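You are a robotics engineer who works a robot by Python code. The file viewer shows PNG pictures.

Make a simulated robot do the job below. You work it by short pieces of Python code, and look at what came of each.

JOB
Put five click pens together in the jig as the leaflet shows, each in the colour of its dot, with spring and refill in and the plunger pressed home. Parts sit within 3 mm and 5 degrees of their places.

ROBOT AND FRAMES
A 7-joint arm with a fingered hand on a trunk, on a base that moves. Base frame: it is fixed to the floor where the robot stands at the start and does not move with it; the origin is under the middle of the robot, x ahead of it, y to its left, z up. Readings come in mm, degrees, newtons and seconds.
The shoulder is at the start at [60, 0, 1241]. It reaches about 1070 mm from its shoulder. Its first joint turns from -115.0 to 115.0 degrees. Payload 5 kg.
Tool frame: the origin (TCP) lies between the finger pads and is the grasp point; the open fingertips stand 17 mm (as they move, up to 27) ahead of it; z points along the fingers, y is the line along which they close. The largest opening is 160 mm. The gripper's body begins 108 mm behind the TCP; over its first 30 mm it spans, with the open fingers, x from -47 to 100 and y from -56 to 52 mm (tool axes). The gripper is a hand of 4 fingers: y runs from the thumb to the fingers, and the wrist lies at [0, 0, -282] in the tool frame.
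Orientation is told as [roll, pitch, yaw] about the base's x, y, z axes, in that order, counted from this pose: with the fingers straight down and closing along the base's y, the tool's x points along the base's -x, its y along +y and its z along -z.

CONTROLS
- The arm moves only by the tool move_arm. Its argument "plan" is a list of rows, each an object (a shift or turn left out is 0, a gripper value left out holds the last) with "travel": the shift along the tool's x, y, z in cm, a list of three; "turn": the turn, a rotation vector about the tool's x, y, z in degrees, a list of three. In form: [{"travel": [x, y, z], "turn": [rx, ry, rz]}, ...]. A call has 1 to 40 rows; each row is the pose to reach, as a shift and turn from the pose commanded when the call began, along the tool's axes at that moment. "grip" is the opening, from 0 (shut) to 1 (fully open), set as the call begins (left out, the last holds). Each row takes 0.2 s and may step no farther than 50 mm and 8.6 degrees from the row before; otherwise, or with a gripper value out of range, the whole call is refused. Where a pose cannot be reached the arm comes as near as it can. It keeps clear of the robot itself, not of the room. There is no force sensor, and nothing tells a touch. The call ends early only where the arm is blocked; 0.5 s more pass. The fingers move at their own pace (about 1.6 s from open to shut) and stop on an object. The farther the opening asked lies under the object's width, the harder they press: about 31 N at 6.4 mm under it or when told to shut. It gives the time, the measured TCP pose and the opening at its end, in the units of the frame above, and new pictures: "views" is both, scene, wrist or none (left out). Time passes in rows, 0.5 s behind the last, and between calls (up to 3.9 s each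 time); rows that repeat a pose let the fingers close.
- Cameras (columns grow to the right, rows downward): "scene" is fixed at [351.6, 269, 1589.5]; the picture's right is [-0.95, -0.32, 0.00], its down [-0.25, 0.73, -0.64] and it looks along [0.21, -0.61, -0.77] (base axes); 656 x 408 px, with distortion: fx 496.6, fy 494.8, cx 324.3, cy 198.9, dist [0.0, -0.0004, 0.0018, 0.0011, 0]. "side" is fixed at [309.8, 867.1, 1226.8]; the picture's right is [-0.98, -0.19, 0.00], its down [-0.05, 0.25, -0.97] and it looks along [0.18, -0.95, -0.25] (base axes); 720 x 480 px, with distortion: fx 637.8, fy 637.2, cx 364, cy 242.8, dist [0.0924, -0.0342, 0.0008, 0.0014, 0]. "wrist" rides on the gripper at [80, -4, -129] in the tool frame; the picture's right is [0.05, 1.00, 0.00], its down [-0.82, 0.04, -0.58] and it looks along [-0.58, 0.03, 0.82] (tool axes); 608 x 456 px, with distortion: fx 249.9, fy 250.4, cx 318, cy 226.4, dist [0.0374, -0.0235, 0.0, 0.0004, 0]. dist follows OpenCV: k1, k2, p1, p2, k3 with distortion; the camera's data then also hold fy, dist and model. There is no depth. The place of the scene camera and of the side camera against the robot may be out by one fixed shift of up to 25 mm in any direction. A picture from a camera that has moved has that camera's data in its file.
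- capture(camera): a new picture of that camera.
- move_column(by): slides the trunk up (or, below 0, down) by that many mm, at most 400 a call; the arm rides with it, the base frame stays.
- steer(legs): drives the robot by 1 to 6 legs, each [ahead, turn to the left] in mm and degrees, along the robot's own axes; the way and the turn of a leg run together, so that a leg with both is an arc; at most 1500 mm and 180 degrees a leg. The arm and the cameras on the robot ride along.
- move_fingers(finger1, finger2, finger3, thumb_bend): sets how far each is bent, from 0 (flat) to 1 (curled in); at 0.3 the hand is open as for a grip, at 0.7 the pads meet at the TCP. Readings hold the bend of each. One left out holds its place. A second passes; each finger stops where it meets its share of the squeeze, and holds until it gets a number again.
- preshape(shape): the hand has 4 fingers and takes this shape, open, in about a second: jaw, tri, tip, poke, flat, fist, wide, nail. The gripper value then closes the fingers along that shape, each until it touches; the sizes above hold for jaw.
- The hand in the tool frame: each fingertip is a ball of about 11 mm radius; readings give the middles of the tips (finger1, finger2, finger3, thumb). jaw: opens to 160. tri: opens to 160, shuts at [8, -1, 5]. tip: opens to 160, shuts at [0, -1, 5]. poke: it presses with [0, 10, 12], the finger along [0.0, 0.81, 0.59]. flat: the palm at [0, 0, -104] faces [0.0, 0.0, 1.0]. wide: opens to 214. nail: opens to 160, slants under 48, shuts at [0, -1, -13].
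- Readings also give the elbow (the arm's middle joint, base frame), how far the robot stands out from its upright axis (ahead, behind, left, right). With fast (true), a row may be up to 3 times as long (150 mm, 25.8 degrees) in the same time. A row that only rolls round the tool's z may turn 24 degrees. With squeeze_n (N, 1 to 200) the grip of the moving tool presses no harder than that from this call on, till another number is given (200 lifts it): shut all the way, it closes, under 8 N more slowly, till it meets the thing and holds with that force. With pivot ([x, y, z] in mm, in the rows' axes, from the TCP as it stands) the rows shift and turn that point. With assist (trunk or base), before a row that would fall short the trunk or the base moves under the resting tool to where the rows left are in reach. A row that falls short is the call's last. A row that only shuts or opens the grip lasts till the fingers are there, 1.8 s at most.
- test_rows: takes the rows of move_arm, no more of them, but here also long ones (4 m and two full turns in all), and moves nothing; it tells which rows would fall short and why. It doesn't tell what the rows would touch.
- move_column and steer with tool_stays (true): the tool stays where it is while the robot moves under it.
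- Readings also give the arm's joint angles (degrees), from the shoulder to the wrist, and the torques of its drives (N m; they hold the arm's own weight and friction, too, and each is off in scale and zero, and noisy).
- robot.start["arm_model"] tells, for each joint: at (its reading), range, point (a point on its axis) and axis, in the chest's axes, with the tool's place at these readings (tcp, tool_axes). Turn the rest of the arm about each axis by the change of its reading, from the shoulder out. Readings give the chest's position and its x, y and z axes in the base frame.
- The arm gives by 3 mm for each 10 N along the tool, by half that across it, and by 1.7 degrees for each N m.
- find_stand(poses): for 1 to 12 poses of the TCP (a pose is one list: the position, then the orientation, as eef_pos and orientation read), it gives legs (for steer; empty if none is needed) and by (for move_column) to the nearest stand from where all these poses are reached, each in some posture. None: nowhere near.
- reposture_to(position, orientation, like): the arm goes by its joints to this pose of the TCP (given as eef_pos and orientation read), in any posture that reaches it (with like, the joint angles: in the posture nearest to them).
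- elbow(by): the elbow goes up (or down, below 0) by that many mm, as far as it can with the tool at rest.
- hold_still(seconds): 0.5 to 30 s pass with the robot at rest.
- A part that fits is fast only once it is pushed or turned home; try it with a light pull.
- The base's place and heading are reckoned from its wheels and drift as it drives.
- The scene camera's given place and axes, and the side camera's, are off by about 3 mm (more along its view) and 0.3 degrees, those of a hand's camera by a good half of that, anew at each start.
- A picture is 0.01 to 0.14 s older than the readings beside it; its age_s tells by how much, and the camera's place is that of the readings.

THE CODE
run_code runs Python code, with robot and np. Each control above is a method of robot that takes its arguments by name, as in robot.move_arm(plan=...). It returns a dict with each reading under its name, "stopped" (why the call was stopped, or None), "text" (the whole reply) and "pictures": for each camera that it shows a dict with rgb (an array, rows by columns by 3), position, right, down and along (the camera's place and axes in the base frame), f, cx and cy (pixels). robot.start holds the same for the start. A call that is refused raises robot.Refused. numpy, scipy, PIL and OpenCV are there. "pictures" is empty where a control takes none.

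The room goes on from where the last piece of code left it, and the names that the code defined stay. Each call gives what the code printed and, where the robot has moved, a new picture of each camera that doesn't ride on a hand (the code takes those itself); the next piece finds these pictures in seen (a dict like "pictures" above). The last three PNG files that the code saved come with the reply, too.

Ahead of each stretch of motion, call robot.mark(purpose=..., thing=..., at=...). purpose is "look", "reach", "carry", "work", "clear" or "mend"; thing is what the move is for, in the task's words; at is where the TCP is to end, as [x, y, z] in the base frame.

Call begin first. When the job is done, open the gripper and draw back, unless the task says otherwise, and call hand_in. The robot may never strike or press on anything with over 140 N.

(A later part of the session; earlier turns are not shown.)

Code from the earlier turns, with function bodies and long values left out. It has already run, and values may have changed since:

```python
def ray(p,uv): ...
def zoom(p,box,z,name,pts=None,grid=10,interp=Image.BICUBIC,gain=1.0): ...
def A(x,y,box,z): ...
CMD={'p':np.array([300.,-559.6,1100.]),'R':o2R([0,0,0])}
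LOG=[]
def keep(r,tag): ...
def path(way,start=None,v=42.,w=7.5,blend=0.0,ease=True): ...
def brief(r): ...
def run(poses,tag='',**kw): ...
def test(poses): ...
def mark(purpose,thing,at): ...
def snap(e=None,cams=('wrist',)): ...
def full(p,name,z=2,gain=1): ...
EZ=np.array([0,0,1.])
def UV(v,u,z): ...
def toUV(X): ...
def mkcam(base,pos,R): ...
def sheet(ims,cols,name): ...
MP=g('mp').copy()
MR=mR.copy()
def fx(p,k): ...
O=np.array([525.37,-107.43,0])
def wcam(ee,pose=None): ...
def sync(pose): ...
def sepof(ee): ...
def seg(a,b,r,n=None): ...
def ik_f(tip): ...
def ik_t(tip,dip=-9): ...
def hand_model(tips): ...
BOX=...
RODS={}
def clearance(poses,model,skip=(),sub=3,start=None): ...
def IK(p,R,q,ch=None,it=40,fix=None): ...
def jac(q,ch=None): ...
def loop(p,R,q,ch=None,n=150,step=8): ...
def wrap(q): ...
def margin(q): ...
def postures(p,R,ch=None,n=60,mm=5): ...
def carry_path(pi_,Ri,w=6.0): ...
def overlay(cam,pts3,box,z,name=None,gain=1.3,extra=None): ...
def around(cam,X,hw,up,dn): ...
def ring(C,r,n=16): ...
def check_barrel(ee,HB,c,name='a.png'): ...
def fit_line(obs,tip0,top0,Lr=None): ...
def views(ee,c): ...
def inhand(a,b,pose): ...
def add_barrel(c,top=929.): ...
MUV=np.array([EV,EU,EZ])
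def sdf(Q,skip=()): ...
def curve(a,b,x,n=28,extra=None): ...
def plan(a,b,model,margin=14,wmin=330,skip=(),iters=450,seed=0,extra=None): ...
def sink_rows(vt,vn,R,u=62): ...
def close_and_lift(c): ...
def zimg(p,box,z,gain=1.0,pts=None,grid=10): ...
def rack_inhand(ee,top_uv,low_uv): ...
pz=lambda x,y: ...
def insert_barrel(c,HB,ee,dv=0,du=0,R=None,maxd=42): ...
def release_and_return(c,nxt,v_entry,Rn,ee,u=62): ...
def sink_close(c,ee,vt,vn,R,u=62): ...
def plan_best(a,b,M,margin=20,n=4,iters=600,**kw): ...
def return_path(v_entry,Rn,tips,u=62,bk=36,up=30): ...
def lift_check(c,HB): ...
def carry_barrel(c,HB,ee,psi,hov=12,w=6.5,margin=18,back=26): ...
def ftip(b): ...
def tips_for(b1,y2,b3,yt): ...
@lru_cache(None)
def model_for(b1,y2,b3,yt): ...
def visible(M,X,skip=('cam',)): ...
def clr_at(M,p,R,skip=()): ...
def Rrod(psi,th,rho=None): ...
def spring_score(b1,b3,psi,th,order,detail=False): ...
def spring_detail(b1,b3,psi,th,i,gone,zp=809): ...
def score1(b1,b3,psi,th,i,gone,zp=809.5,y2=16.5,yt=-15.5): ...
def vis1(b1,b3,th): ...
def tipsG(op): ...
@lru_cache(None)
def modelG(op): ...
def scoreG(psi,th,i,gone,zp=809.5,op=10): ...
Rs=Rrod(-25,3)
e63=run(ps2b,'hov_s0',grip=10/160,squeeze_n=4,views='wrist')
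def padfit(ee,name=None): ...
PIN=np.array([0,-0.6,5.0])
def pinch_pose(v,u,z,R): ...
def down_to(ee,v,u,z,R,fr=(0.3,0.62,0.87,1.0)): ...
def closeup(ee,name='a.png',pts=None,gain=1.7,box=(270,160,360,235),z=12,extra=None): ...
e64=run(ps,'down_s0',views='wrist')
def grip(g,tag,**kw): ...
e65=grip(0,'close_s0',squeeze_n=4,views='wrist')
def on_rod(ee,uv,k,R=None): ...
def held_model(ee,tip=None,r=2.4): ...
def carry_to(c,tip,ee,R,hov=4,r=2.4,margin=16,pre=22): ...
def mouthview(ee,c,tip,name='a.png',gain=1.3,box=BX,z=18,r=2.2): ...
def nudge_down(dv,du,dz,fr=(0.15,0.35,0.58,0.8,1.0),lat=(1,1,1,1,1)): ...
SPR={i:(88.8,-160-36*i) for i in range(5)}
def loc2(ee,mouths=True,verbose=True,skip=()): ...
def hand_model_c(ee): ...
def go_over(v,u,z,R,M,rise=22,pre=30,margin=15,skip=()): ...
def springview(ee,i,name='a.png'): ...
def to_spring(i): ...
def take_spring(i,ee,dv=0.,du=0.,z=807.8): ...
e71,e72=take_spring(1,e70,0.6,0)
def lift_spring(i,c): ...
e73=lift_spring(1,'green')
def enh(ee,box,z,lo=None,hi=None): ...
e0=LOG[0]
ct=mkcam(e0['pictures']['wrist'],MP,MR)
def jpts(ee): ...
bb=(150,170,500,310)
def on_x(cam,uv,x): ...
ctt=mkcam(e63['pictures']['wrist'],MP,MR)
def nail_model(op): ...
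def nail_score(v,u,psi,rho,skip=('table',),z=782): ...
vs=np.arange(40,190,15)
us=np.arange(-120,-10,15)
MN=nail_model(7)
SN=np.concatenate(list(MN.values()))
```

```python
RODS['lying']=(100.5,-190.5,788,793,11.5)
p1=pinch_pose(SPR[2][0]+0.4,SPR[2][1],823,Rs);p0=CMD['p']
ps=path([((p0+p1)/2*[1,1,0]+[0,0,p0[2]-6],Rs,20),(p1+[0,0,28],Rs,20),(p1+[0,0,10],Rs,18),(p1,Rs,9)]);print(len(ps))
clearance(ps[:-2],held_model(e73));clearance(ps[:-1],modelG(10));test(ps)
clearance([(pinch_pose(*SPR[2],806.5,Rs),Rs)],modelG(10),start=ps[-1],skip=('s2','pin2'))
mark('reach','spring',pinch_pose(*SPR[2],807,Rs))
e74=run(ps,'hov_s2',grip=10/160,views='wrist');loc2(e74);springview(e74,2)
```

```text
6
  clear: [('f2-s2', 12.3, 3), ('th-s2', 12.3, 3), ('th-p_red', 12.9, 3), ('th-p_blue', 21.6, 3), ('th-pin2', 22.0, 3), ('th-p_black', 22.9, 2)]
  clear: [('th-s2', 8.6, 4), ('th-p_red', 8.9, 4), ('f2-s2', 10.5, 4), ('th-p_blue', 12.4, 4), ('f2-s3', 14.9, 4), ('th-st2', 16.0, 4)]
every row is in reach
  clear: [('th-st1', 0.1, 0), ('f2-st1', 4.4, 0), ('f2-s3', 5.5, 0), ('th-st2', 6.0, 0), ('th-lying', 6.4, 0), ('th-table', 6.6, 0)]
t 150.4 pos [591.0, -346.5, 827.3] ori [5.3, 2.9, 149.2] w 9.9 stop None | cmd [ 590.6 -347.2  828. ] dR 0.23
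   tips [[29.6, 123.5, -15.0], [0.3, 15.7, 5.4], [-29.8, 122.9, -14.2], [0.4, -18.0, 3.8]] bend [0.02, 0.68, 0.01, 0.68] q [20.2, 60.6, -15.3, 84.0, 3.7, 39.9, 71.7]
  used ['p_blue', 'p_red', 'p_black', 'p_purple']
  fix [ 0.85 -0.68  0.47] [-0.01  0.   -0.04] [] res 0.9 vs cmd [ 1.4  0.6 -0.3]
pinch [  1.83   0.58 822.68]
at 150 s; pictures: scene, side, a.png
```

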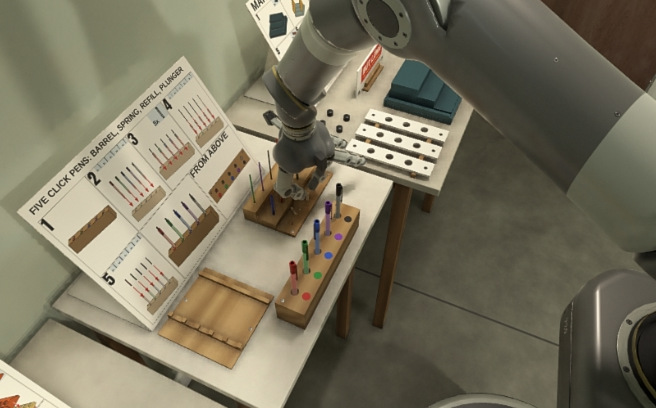

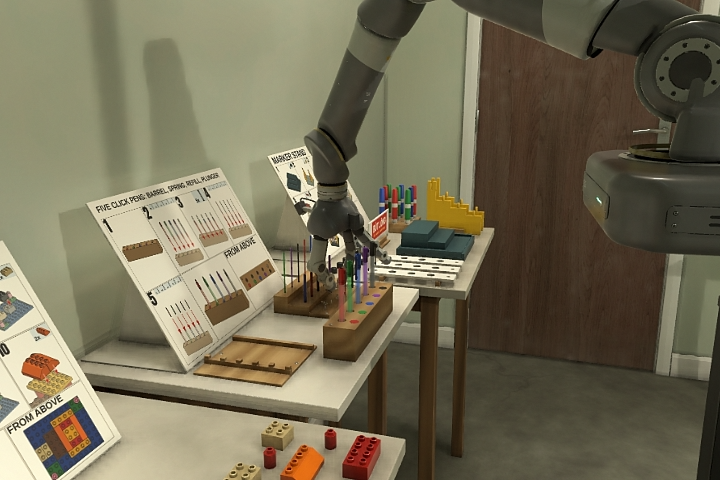

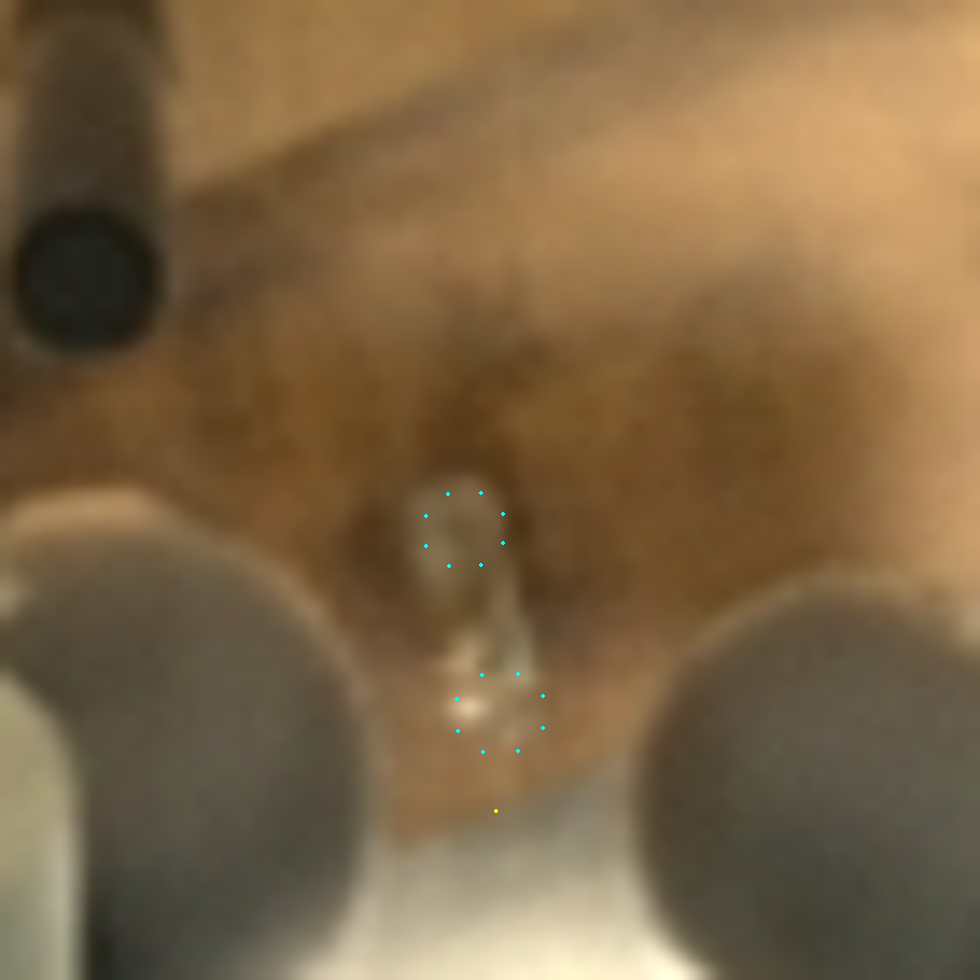

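```python
def pinchview(ee,gain=1.8,extra=None):
    t,R=ee['pose'];P=t+R@PIN
    return overlay(wcam(ee),np.r_[[P],ring(np.r_[P[:2],789.0],2.2,8),ring(np.r_[P[:2],810.3],2.2,8)],(292,180,340,226),16,None,gain=gain,extra=extra)
ps=down_to(e74,88.7,-231.8,807.7,Rs)
e75=run(ps,'down_s2',views='wrist');t,R=loc2(e75);print('pinch',np.round(toUV(t+R@PIN)-[*SPR[2],0],2))
sheet([pinchview(e75),pinchview(e64),pinchview(e71)],3,'a.png')
```

```text
t 151.5 pos [588.8, -345.4, 812.0] ori [5.3, 3.0, 149.2] w 9.9 stop None | cmd [ 590.1 -346.9  812.7] dR 0.20
   tips [[29.6, 123.5, -15.0], [0.3, 15.7, 5.4], [-29.8, 122.9, -14.2], [0.4, -18.0, 3.8]] bend [0.02, 0.68, 0.01, 0.68] q [20.4, 62.1, -15.0, 83.8, 4.4, 38.4, 71.9]
  used ['p_blue', 'p_red', 'p_black', 'p_green', 'p_purple']
  fix [ 0.86 -0.26  0.07] [-0.02  0.01 -0.04] [] res 1.6 vs cmd [-0.4  0.9 -0.2]
pinch [ -0.51   1.09 807.46]
at 152 s; pictures: scene, side
```

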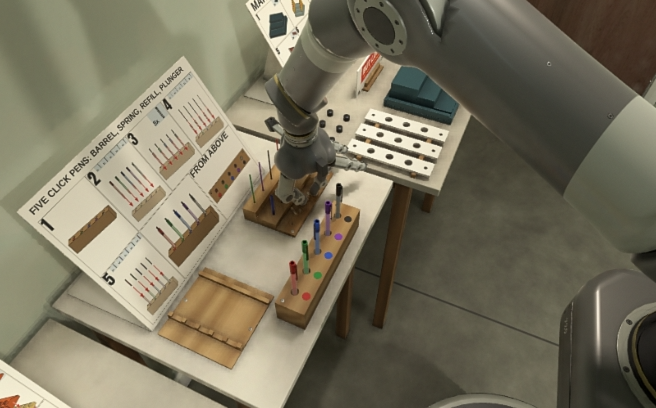

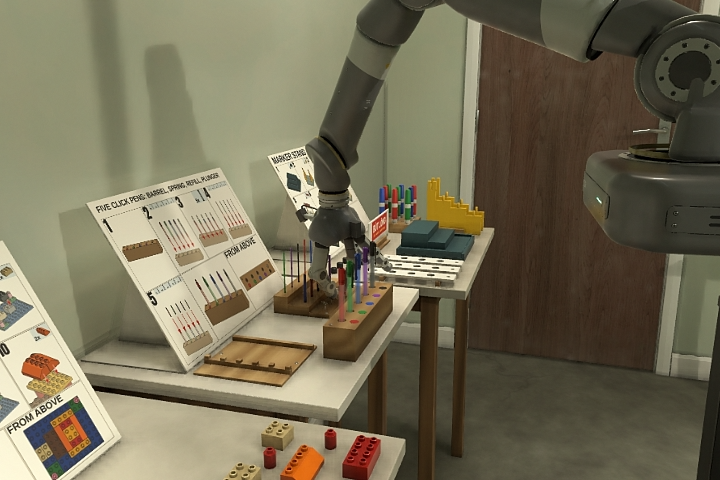

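View /workdir/runs/start0/a.png

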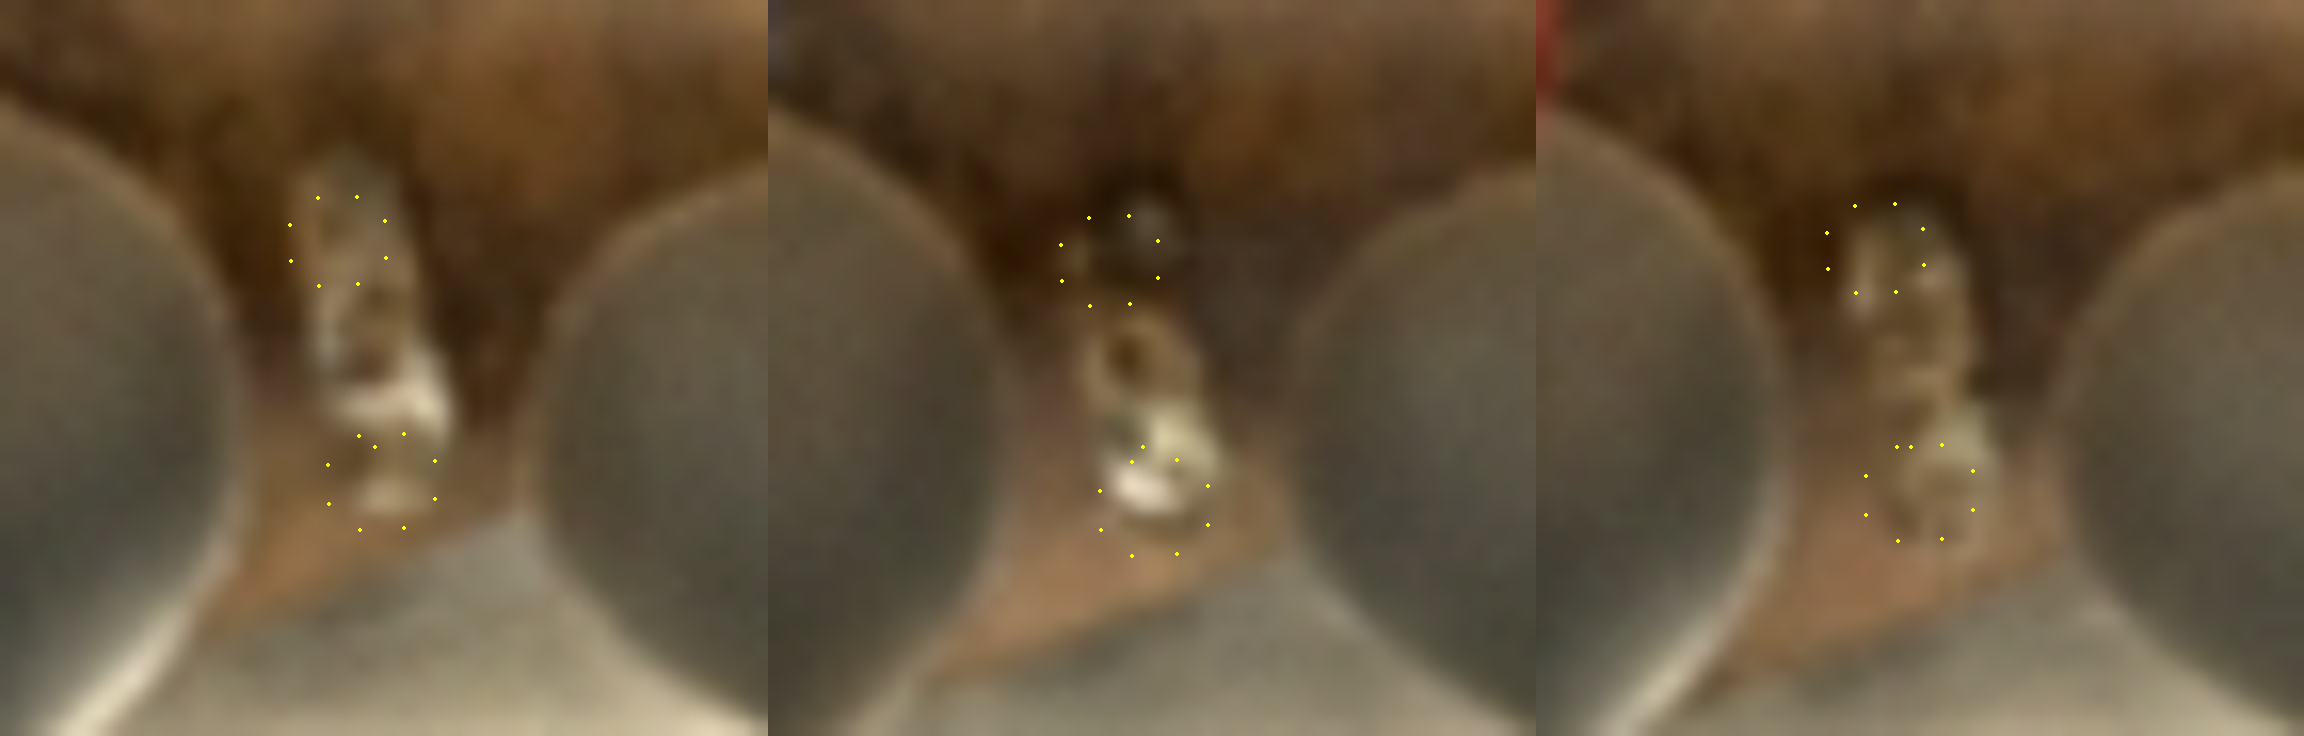

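```python
e76=grip(0,'close_s2',squeeze_n=2,views='wrist');loc2(e76);print('sep',sepof(e76))
b=(303,184,329,222)
e76b={'pictures':{'wrist':robot.capture(camera='wrist')['pictures']['wrist']}}
sheet([enh(e,b,14,lo=20,hi=170) for e in(e75,e76,e76b,e65,e72)],5,'a.png')
```

```text
t 152.4 pos [588.6, -345.4, 811.7] ori [5.3, 3.0, 149.1] w 1.4 stop None | cmd [ 590.1 -346.9  812.7] dR 0.24
   tips [[29.7, 121.9, -11.2], [0.5, 11.4, 6.3], [-29.9, 121.6, -12.2], [0.2, -12.9, 3.8]] bend [0.04, 0.7, 0.03, 0.7] q [20.4, 62.1, -15.0, 83.8, 4.4, 38.4, 71.9]
  used ['p_blue', 'p_red', 'p_black', 'p_green', 'p_purple']
  fix [ 0.84 -0.17 -0.11] [ 0.    0.01 -0.01] [] res 1.7 vs cmd [-0.6  1.  -0.7]
sep 24.430104379637843
at 152 s; pictures: scene, side, a.png
```

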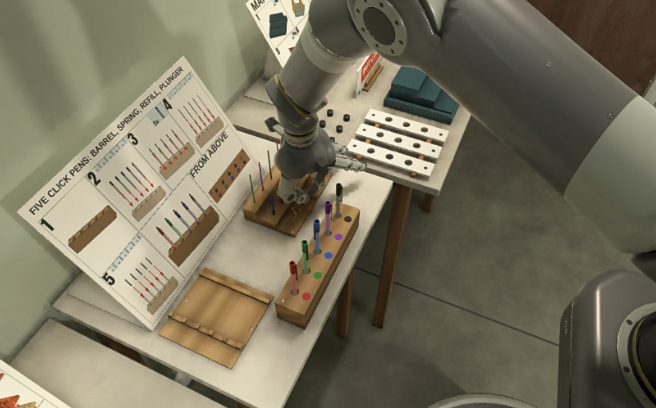

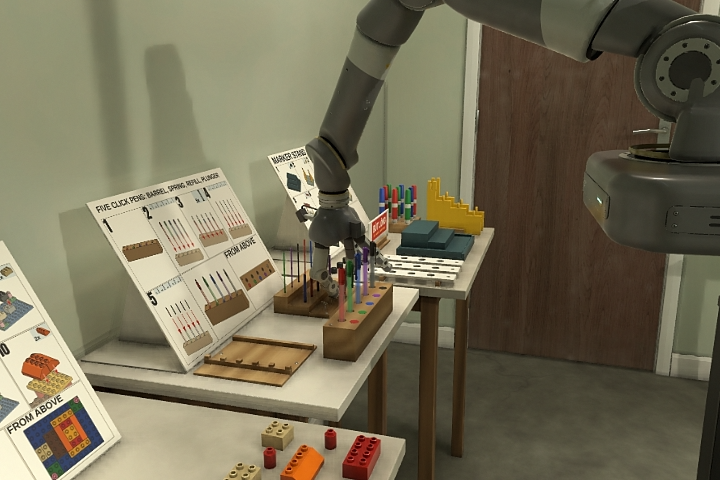

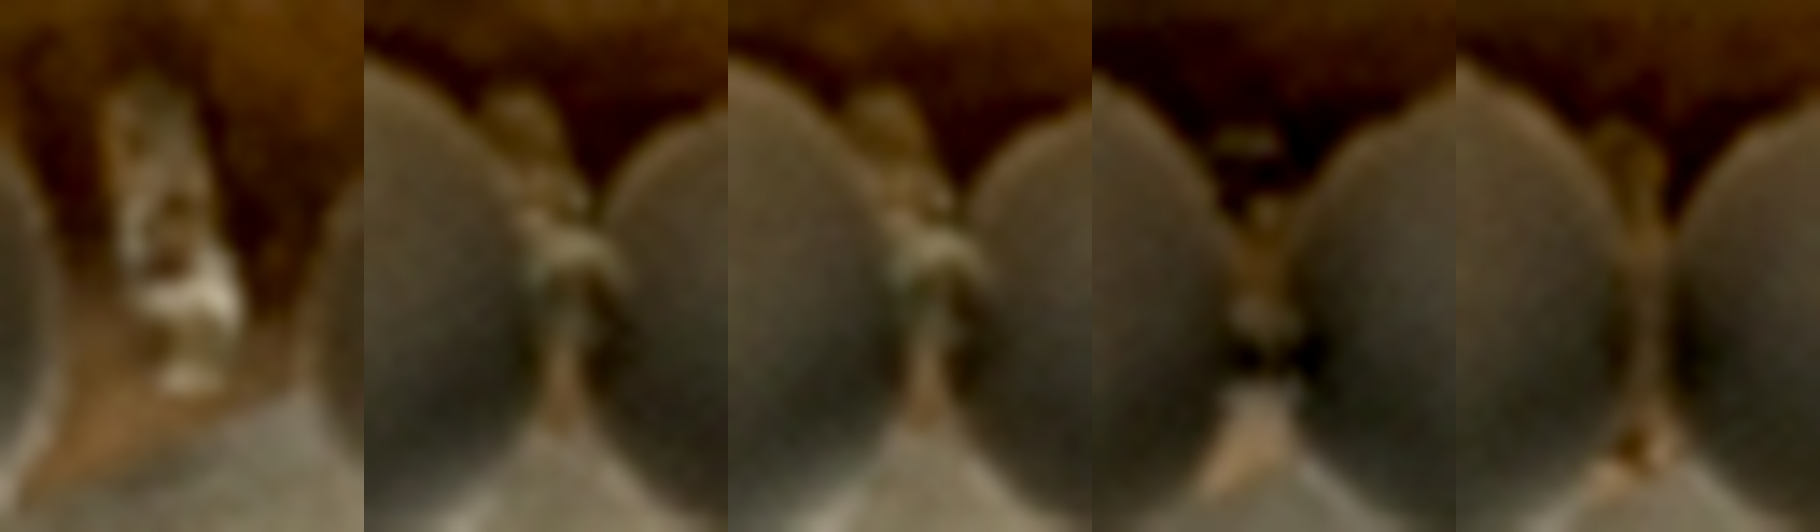

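```python
XH=Rs[:,0]*[1,1,0];XH/=np.linalg.norm(XH);YH=np.cross(-EZ,XH)
mark('mend','spring',CMD['p']+XH*2.5)
e77=run([(CMD['p']+XH*k-EZ*z,CMD['R']) for k,z in((1.2,0.3),(2.6,0.6))],'shift_s2',views='wrist');t,R=loc2(e77);print('pinch',np.round(toUV(t+R@PIN)-[*SPR[2],0],2),sepof(e77))
sheet([enh(e,b,14,lo=20,hi=170) for e in(e75,e76,e77,e65)],4,'a.png')
```

```text
t 153.1 pos [591.3, -347.4, 811.9] ori [5.4, 3.0, 149.2] w 1.4 stop None | cmd [ 592.3 -348.2  812.1] dR 0.11
   tips [[29.9, 115.9, -6.6], [0.5, 11.4, 6.3], [-30.1, 115.5, -8.1], [0.2, -12.9, 3.8]] bend [0.08, 0.7, 0.09, 0.7] q [20.5, 62.4, -15.1, 83.0, 4.3, 38.9, 71.8]
  used ['p_blue', 'p_red', 'p_black', 'p_purple']
  fix [-0.29 -0.6  -0.26] [ 0.01 -0.   -0.03] [] res 0.6 vs cmd [-0.2  0.5 -0.1]
pinch [  2.06  -0.35 806.95] 24.430104379637843
at 153 s; pictures: scene, side, a.png
```

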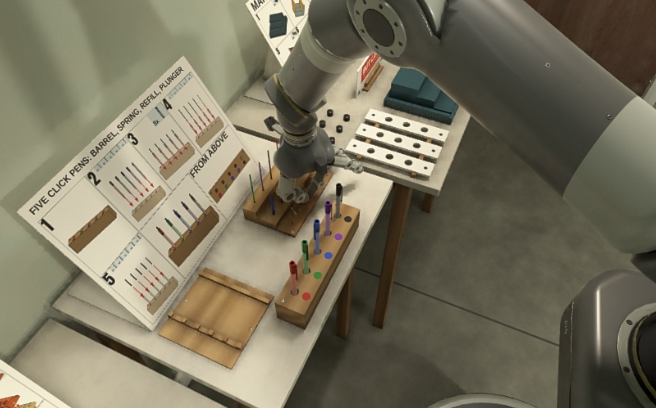

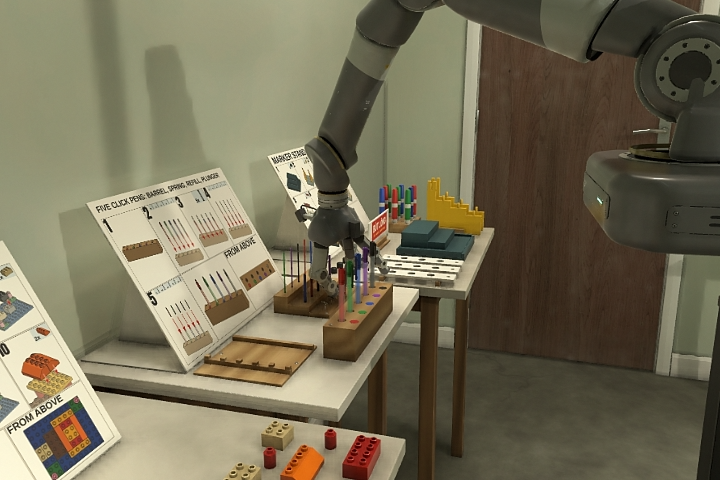

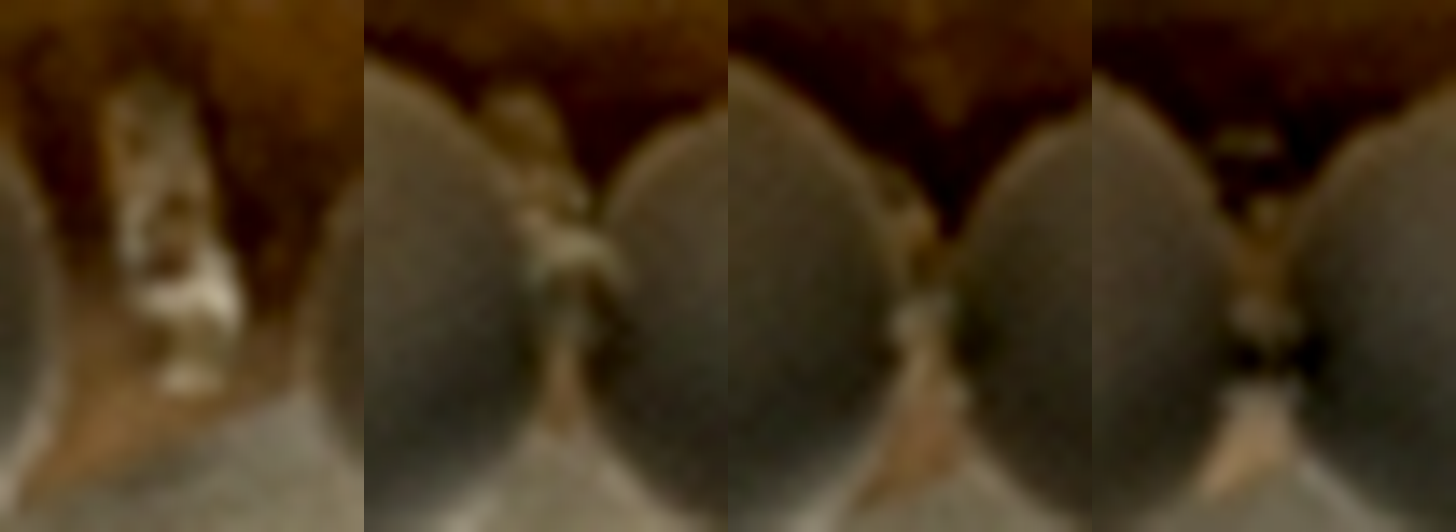

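```python
e78=run([(CMD['p']-XH*k+EZ*z,CMD['R']) for k,z in((0.5,1.5),(1.1,3),(1.6,4.5))],'try_s2',views='wrist');t,R=loc2(e78);print('pinch',np.round(toUV(t+R@PIN)-[*SPR[2],0],2),sepof(e78))
sheet([enh(e,b,14,lo=20,hi=170) for e in(e76,e77,e78,e65)],4,'a.png')
```

```text
t 154.1 pos [590.4, -345.8, 816.0] ori [5.4, 3.0, 149.2] w 1.3 stop None | cmd [ 591.  -347.4  816.6] dR 0.11
   tips [[30.0, 115.6, -6.7], [0.5, 11.4, 6.3], [-30.1, 115.5, -8.1], [0.2, -12.9, 3.8]] bend [0.09, 0.7, 0.1, 0.7] q [20.4, 61.8, -15.1, 83.6, 4.3, 38.9, 71.7]
  used ['p_blue', 'p_red', 'p_black', 'p_green', 'p_purple']
  fix [ 0.51 -0.95 -0.82] [ 0.01  0.01 -0.01] [] res 1.1 vs cmd [-0.2  0.3 -0.9]
pinch [  0.64   0.09 810.73] 24.430104379637843
at 154 s; pictures: scene, side, a.png
```

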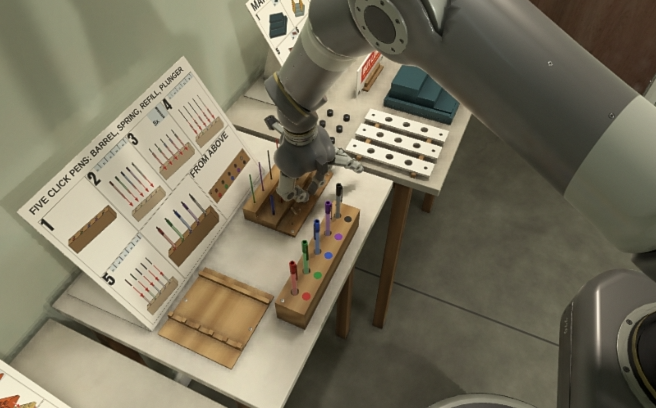

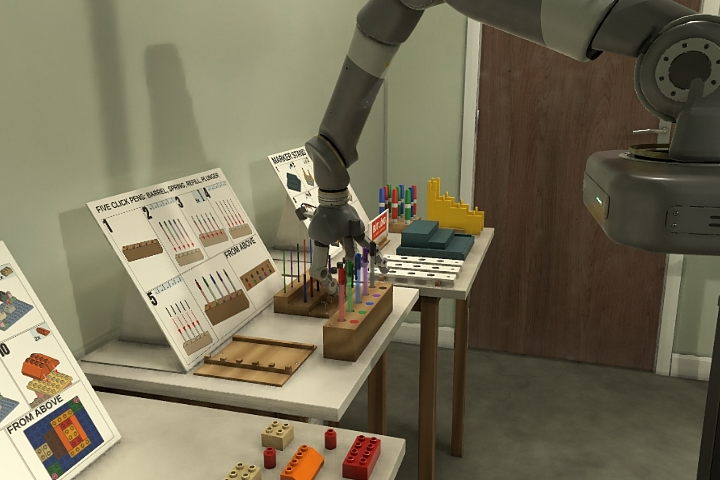

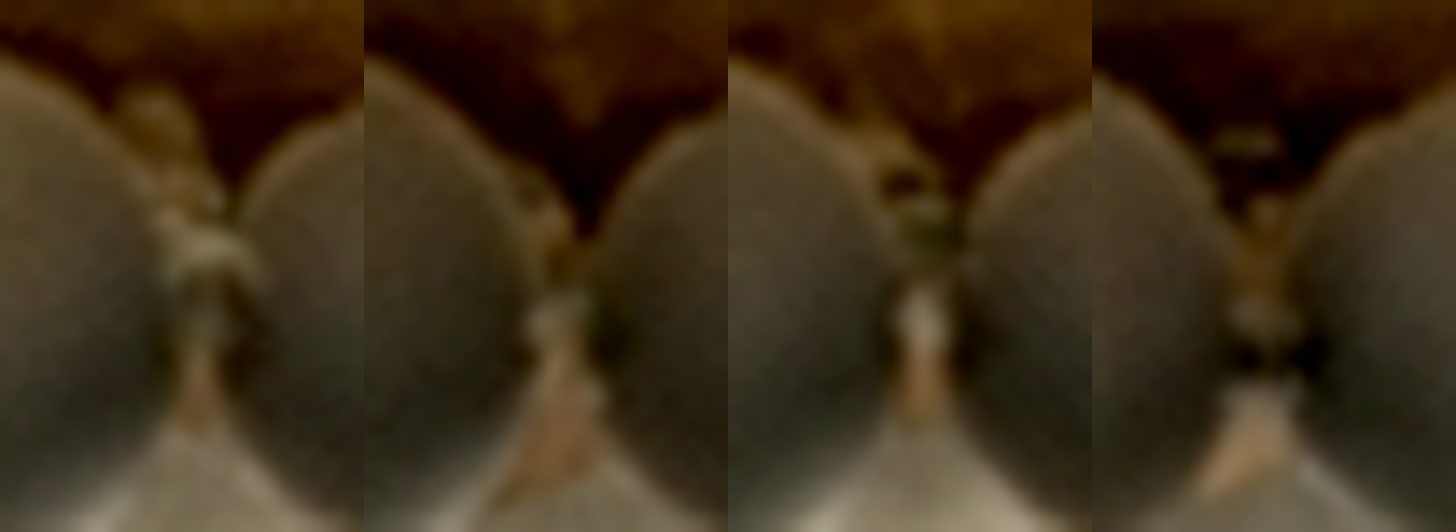

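```python
Rn=Rrod(-25,0,0)
def nail_model(op,idle=(123.1,-12.4)):
    M=dict(hand_model([[30,*idle],[0,16,6],[-30,*idle],[0,-18,4]]));d=(24-op)/2
    ft=np.array([0,21.6-d,-12.6]);fd=np.array([0,46.7-d*0.9,-21+d*0.2]);fp=np.array([0,66.7-d*0.55,-56.5+d*0.2]);fm=np.array([0,35,-109.])
    tt=np.array([0,-24.8+d,-14.2]);td=np.array([0,-48.3+d*0.9,-21+d*0.2]);tp=np.array([0,-69+d*0.55,-56+d*0.2]);tm=np.array([0,-37,-109.])
    M['f2']=np.array(seg(fm,fp,12.5)+seg(fp,fd,11.5)+seg(fd,ft,10.5));M['th']=np.array(seg(tm,tp,15)+seg(tp,td,13.5)+seg(td,tt,12.5))
    M['nails']=np.array([[x,y,-0.5,1.] for x in(-3.5,0,3.5) for y in(ft[1]-4.5,ft[1],tt[1]+6.5,tt[1])])
    return M
NP=np.array([0,-0.4,0.3])
MN=nail_model(4);MNs=nail_model(-2,(106,-1))
for psi in(-15,-20,-25,-30,-35):
    R_=Rrod(psi,0,0);print(psi)
    for i in(2,4):
        p=UV(*SPR[i],806.8)-R_@NP;sk=tuple('s%d'%k for k in range(i+1))+('pin%d'%i,)
        clearance([(p,R_)],MN,start=(p+[0,0,25],R_),skip=sk)
    clearance([(p+[0,72,0],R_)],MNs,start=(p+[0,72,0],R_),skip=sk)
up=(CMD['p']+[0,0,92],Rn)
print(clr_at(hand_model(tipsG(160)),*up),clr_at(hand_model([[30,123,-12],[0,55,16],[-30,123,-12],[0,-55,14]]),*up))
```

```text
-15
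  clear: [('f2-s3', 5.2, 0), ('th-p_blue', 10.6, 0), ('th-pin1', 13.7, 0), ('cam-r_red', 15.2, 0), ('th-p_red', 15.4, 0), ('f2-pin3', 15.5, 0)]
  clear: [('f1-nb', 2.2, 0), ('f3-nb', 2.2, 0), ('th-p_black', 10.6, 0), ('th-pin3', 13.6, 0), ('th-p_green', 15.4, 0), ('th-st2', 16.1, 0)]
  clear: [('nails-pin2', 7.4, 0), ('th-pin2', 11.3, 0), ('th-pin1', 12.0, 0), ('f2-pin2', 12.6, 0), ('f1-st1', 13.9, 0), ('f1-table', 15.7, 0)]
-20
  clear: [('f2-s3', 6.7, 0), ('th-p_blue', 6.7, 0), ('th-p_red', 11.3, 0), ('th-st2', 14.5, 0), ('th-pin1', 14.6, 0), ('cam-r_red', 14.6, 0)]
  clear: [('f1-nb', 2.2, 0), ('f3-nb', 2.2, 0), ('th-p_black', 6.7, 0), ('th-p_green', 11.3, 0), ('th-st2', 14.5, 0), ('th-pin3', 14.5, 0)]
  clear: [('nails-pin2', 7.2, 0), ('th-pin2', 11.1, 0), ('th-pin1', 12.4, 0), ('f2-pin2', 12.8, 0), ('f1-st1', 13.7, 0), ('th-p_blue', 14.4, 0)]
-25
  clear: [('th-p_blue', 3.9, 0), ('th-p_red', 7.0, 0), ('f2-s3', 8.3, 0), ('th-st2', 13.3, 0), ('cam-r_red', 14.6, 0), ('th-pin1', 15.7, 0)]
  clear: [('f1-nb', 2.2, 0), ('f3-nb', 2.2, 0), ('th-p_black', 3.9, 0), ('th-p_green', 7.0, 0), ('th-st2', 13.3, 0), ('th-pin3', 15.6, 0)]
  clear: [('nails-pin2', 7.0, 0), ('th-pin2', 10.8, 0), ('th-p_blue', 11.2, 0), ('th-p_red', 12.8, 0), ('f2-pin2', 13.0, 0), ('th-pin1', 13.2, 0)]
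-30
  clear: [('th-p_red', 2.5, 0), ('th-p_blue', 2.7, 0), ('f2-s3', 10.1, 0), ('th-st2', 12.4, 0), ('cam-r_red', 14.5, 0), ('nails-st2', 15.9, 0)]
  clear: [('f1-nb', 2.2, 0), ('f3-nb', 2.2, 0), ('th-p_green', 2.5, 0), ('th-p_black', 2.7, 0), ('th-st2', 12.4, 0), ('nails-st2', 15.9, 0)]
  clear: [('nails-pin2', 6.8, 0), ('th-p_red', 7.5, 0), ('th-p_blue', 9.1, 0), ('th-pin2', 10.6, 0), ('f2-pin2', 13.2, 0), ('th-pin1', 14.2, 0)]
-35
  clear: [('th-p_red', -2.2, 0), ('th-p_blue', 3.4, 0), ('th-st2', 11.8, 0), ('f2-s3', 12.0, 0), ('nails-st2', 15.1, 0), ('cam-r_red', 15.6, 0)]
  clear: [('th-p_green', -2.2, 0), ('f1-nb', 2.2, 0), ('f3-nb', 2.2, 0), ('th-p_black', 3.4, 0), ('th-st2', 11.8, 0), ('nails-st2', 15.1, 0)]
  clear: [('th-p_red', 2.3, 0), ('nails-pin2', 6.7, 0), ('th-p_blue', 8.5, 0), ('th-pin2', 10.3, 0), ('f2-pin2', 13.4, 0), ('th-st2', 13.9, 0)]
32.608265006229395 26.847992295692414
at 154 s; pictures: none, as the robot has not moved
```

```python
Rn=Rrod(-20,0,0)
mark('mend','spring',UV(*SPR[2],807))
e79=run([(CMD['p']-EZ*3.5,CMD['R'])],'lower_s2')
p0=CMD['p'].copy()
ps=[(p0,CMD['R'])]+path([(p0+[0,0,22],CMD['R'],12),(p0+[0,0,88],Rn,30)])
e80=run(ps,'rise',grip=10/160,views='wrist');loc2(e80)
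r=robot.preshape(shape='nail');e81=keep(r,'nail');brief(r)
zoom(e80['pictures']['wrist'],(220,90,420,230),7,'a.png',gain=1.2,grid=0)
```

```text
t 154.8 pos [591.3, -344.3, 811.0] ori [5.3, 3.0, 149.2] w 1.4 stop None | cmd [ 591.  -347.4  813.1] dR 0.20
   tips [[30.0, 115.6, -6.7], [0.5, 11.4, 6.3], [-30.1, 115.5, -8.1], [0.2, -12.9, 3.8]] bend [0.09, 0.7, 0.1, 0.7] q [20.4, 62.2, -15.1, 83.5, 4.4, 38.6, 71.8]
t 157.3 pos [589.8, -346.2, 899.6] ori [0.4, 0.1, 154.2] w 9.3 stop None | cmd [ 591.  -347.4  901.1] dR 0.42
   tips [[30.5, 123.8, -15.0], [-0.6, 14.7, 6.0], [-30.6, 125.4, -15.1], [0.3, -17.6, 5.6]] bend [0.02, 0.68, 0.01, 0.68] q [25.3, 53.4, -11.5, 83.5, -0.9, 51.6, 60.8]
  used ['p_red', 'p_black', 'p_green', 'p_purple']
  fix [-0.61 -0.8   0.26] [-0.01  0.   -0.01] [] res 0.9 vs cmd [-1.3 -0.3 -0.7]
t 158.2 pos [589.6, -346.0, 899.3] ori [0.4, 0.0, 154.1] w 160.1 stop None | cmd [ 591.  -347.4  901.1] dR 0.43
   tips [[30.5, 123.8, -15.0], [0.4, 89.9, 7.0], [-30.6, 125.4, -15.1], [0.2, -89.1, 6.2]] bend [0.02, 0.3, 0.01, 0.31] q [25.3, 53.5, -11.5, 83.4, -0.9, 51.7, 60.9]
at 158 s; pictures: scene, side, a.png
```

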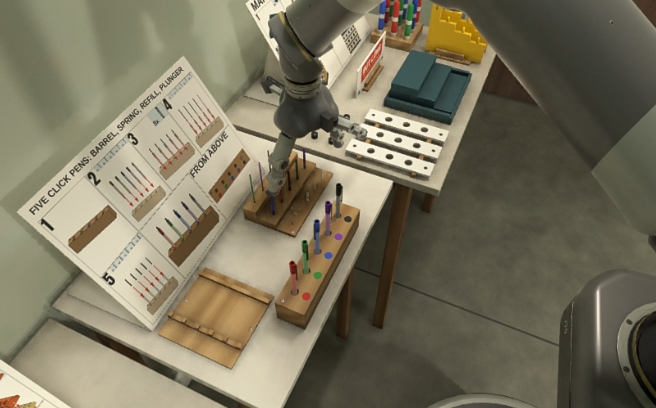

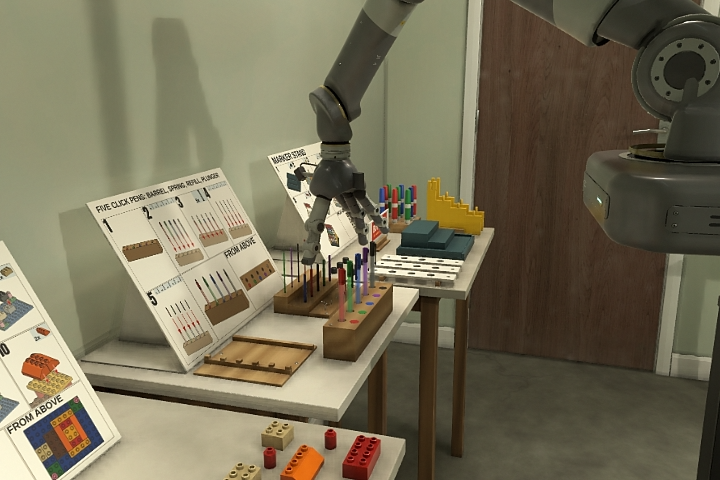

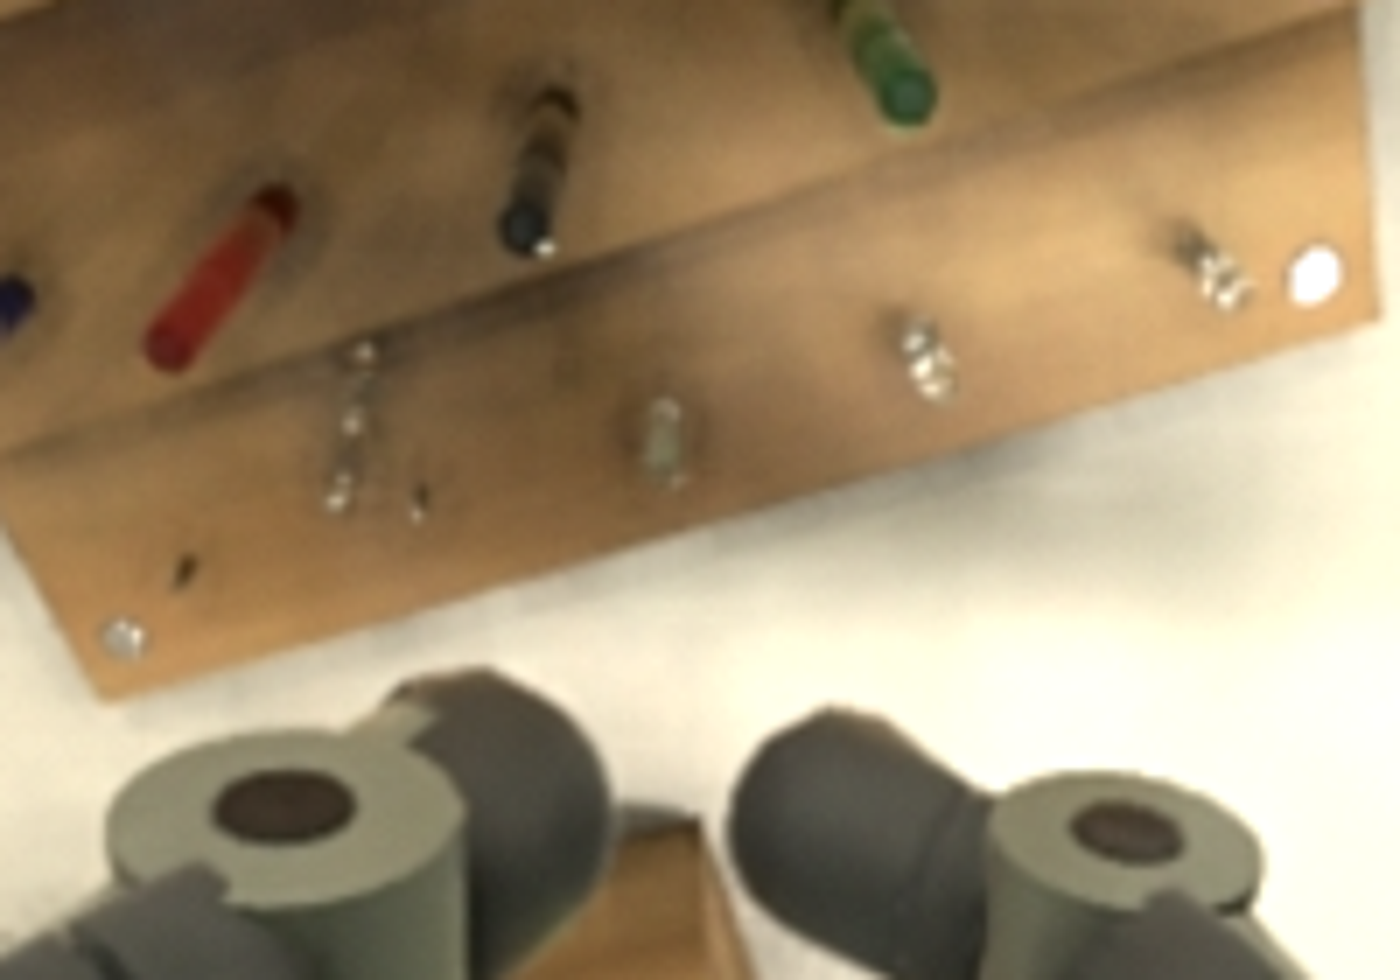

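```python
sync(e80['pose']);p0=CMD['p'].copy();p1=UV(SPR[2][0]+0.3,SPR[2][1],822)-Rn@NP
zs=[898.5,897,895,893,890,887,883,877,867,853,838,827,822]
ps=[(np.r_[p0[:2]+(p1-p0)[:2]*min(1,(k+1)/8),z+p1[2]-822],Rn) for k,z in enumerate(zs)]
clearance(ps[8:],MN,start=ps[7])
e82=run(ps,'hov_s2n',grip=4/160,views='wrist');t,R=loc2(e82);print('nail point',np.round(toUV(t+R@NP)-[*SPR[2],0],2))
BN=(280,165,355,240)
def nailview(ee,i,gain=1.6,z=12,box=BN):
    t,R=ee['pose'];P=t+R@NP
    return overlay(wcam(ee),np.r_[[P],ring(np.r_[P[:2],789.0],2.2,8),ring(np.r_[P[:2],810.3],2.2,8)],box,z,None,gain=gain,extra=np.array([UV(*SPR[i],z_) for z_ in(789,810.3)]))
snap(e82,('side','scene'));cd=fx(e82['pictures']['side'],'D')
sheet([nailview(e82,2),overlay(cd,[t+R@NP],around(cd,t,40,55,20),11)],2,'a.png')
```

```text
clear: [('th-p_red', 11.0, 3), ('nails-s2', 11.8, 4), ('th-p_blue', 11.9, 4), ('f2-s2', 15.2, 4), ('th-s2', 15.9, 4), ('f2-s3', 19.6, 4)]
t 161.3 pos [590.9, -346.2, 819.8] ori [-0.4, -0.1, 154.7] w 86.1 stop None | cmd [ 590.6 -347.5  822.3] dR 0.61
   tips [[30.5, 123.8, -15.0], [0.2, 49.2, 5.8], [-30.6, 125.4, -15.1], [0.2, -60.1, 3.8]] bend [0.02, 0.51, 0.01, 0.46] q [26.7, 61.9, -9.9, 80.2, 2.5, 45.6, 60.9]
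  used ['p_blue', 'p_red', 'p_black', 'p_green', 'p_purple']
  fix [-0.1  -0.03  0.86] [ 0.01 -0.01 -0.02] [] res 0.8 vs cmd [ 0.6  1.6 -0.6]
nail point [  0.86   1.56 821.39]
at 161 s; pictures: scene, side, a.png
```

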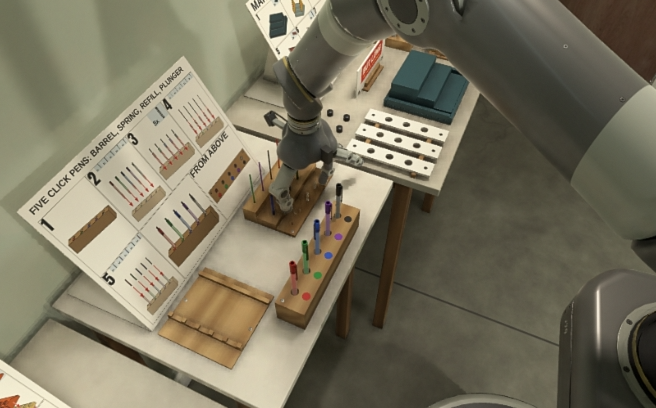

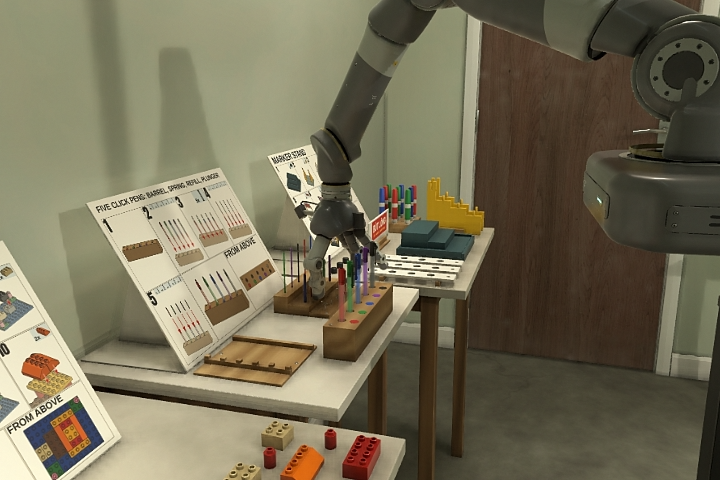

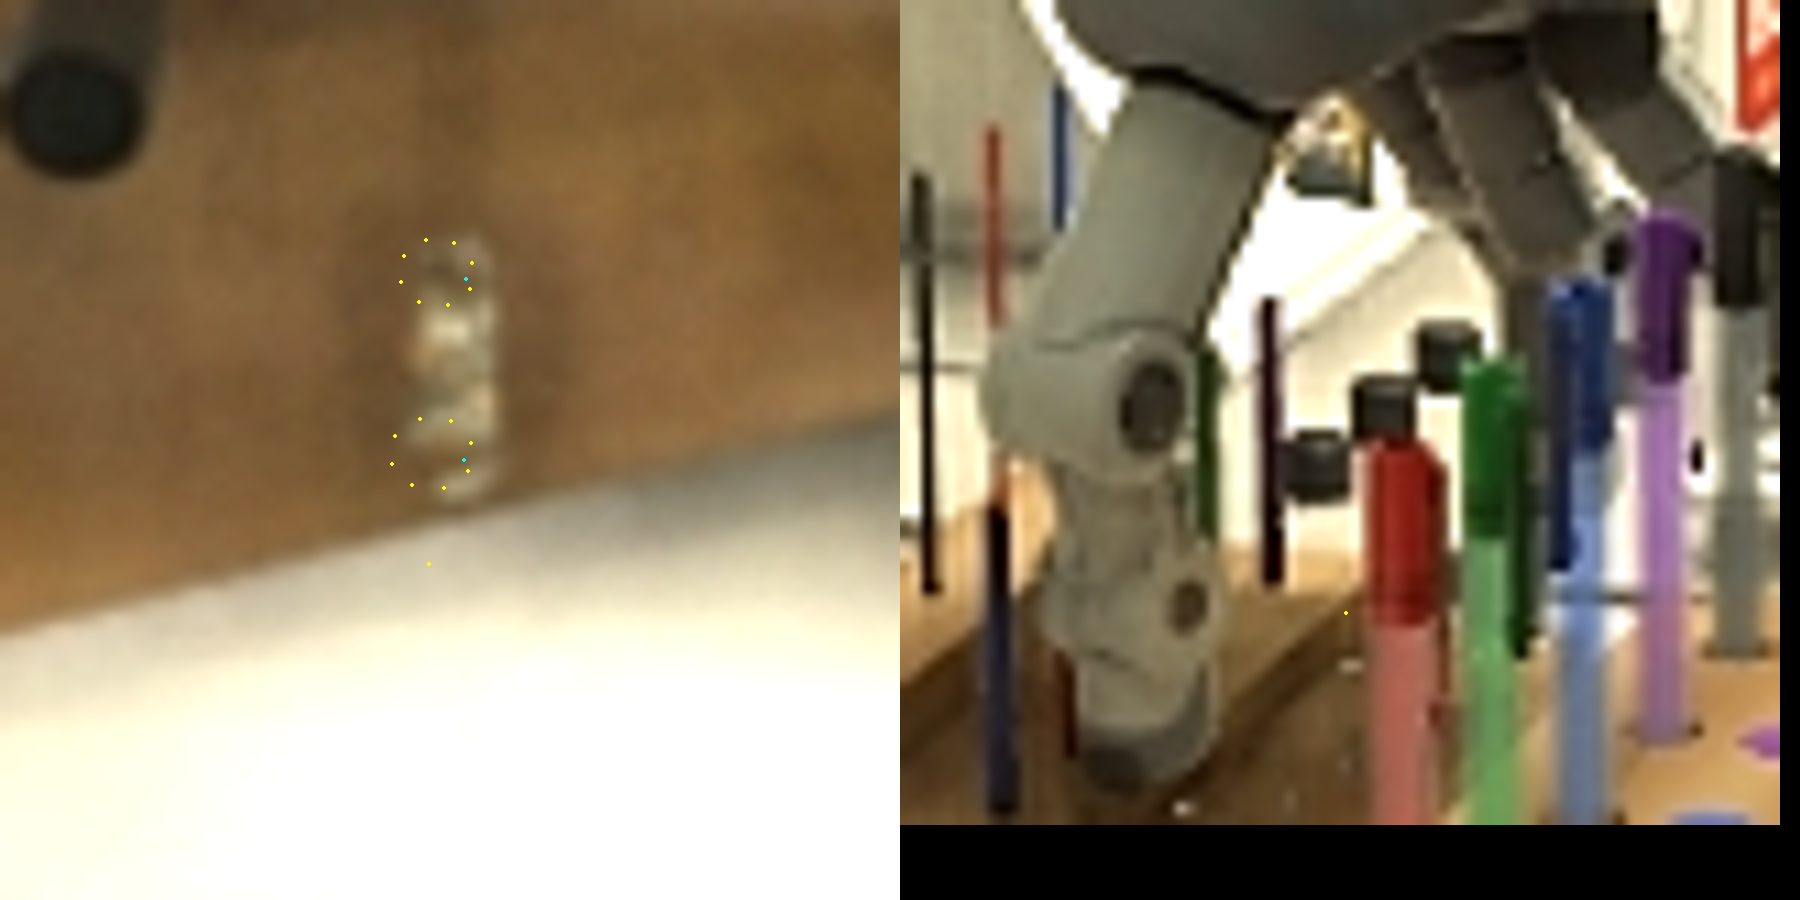

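```python
r=robot.capture(camera='wrist');print({k:v for k,v in r.items() if k not in('pictures',)})
full(r['pictures']['wrist'],'a.png',2.5,1.2)
print(e82['joint torques'],e74['joint torques'],e80['joint torques'])
t,R=e82['pose'];M_=hand_model(e82['fingertips']);clearance([(t,R)],M_,start=(t,R))
for op in(80,70,60,50):clearance([(t,R)],hand_model(tipsG(op)),start=(t,R))
```

```text
{'stopped': None, 'text': 'taken', 'taken': ''}
[-0.04, -23.23, -0.53, -12.82, 0.11, -0.15, 0.14] [1.5, -23.21, -0.31, -11.05, -0.01, -0.2, -0.01] [0.43, -22.69, -0.29, -13.19, -0.06, -0.04, 0.08]
  clear: [('th-p_blue', 3.3, 0), ('th-st2', 4.0, 0), ('f2-s3', 5.4, 0), ('f2-pin3', 12.1, 0), ('th-lying', 13.3, 0), ('f2-st1', 13.5, 0)]
  clear: [('th-st2', 4.1, 0), ('th-p_blue', 5.3, 0), ('f2-s3', 6.7, 0), ('th-lying', 12.0, 0), ('th-p_red', 12.5, 0), ('f2-pin3', 13.0, 0)]
  clear: [('f2-s3', 3.2, 0), ('th-st2', 5.0, 0), ('th-p_blue', 6.7, 0), ('f2-pin3', 10.3, 0), ('th-lying', 11.1, 0), ('th-p_red', 11.9, 0)]
  clear: [('f2-s3', 0.7, 0), ('th-st2', 6.3, 0), ('th-p_blue', 8.2, 0), ('f2-pin3', 8.6, 0), ('th-lying', 9.8, 0), ('th-pin1', 10.6, 0)]
  clear: [('f2-s3', -0.4, 0), ('th-st2', 7.8, 0), ('f2-pin3', 7.9, 0), ('th-pin1', 8.9, 0), ('th-lying', 9.4, 0), ('th-p_blue', 9.5, 0)]
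at 163 s; pictures: a.png
```

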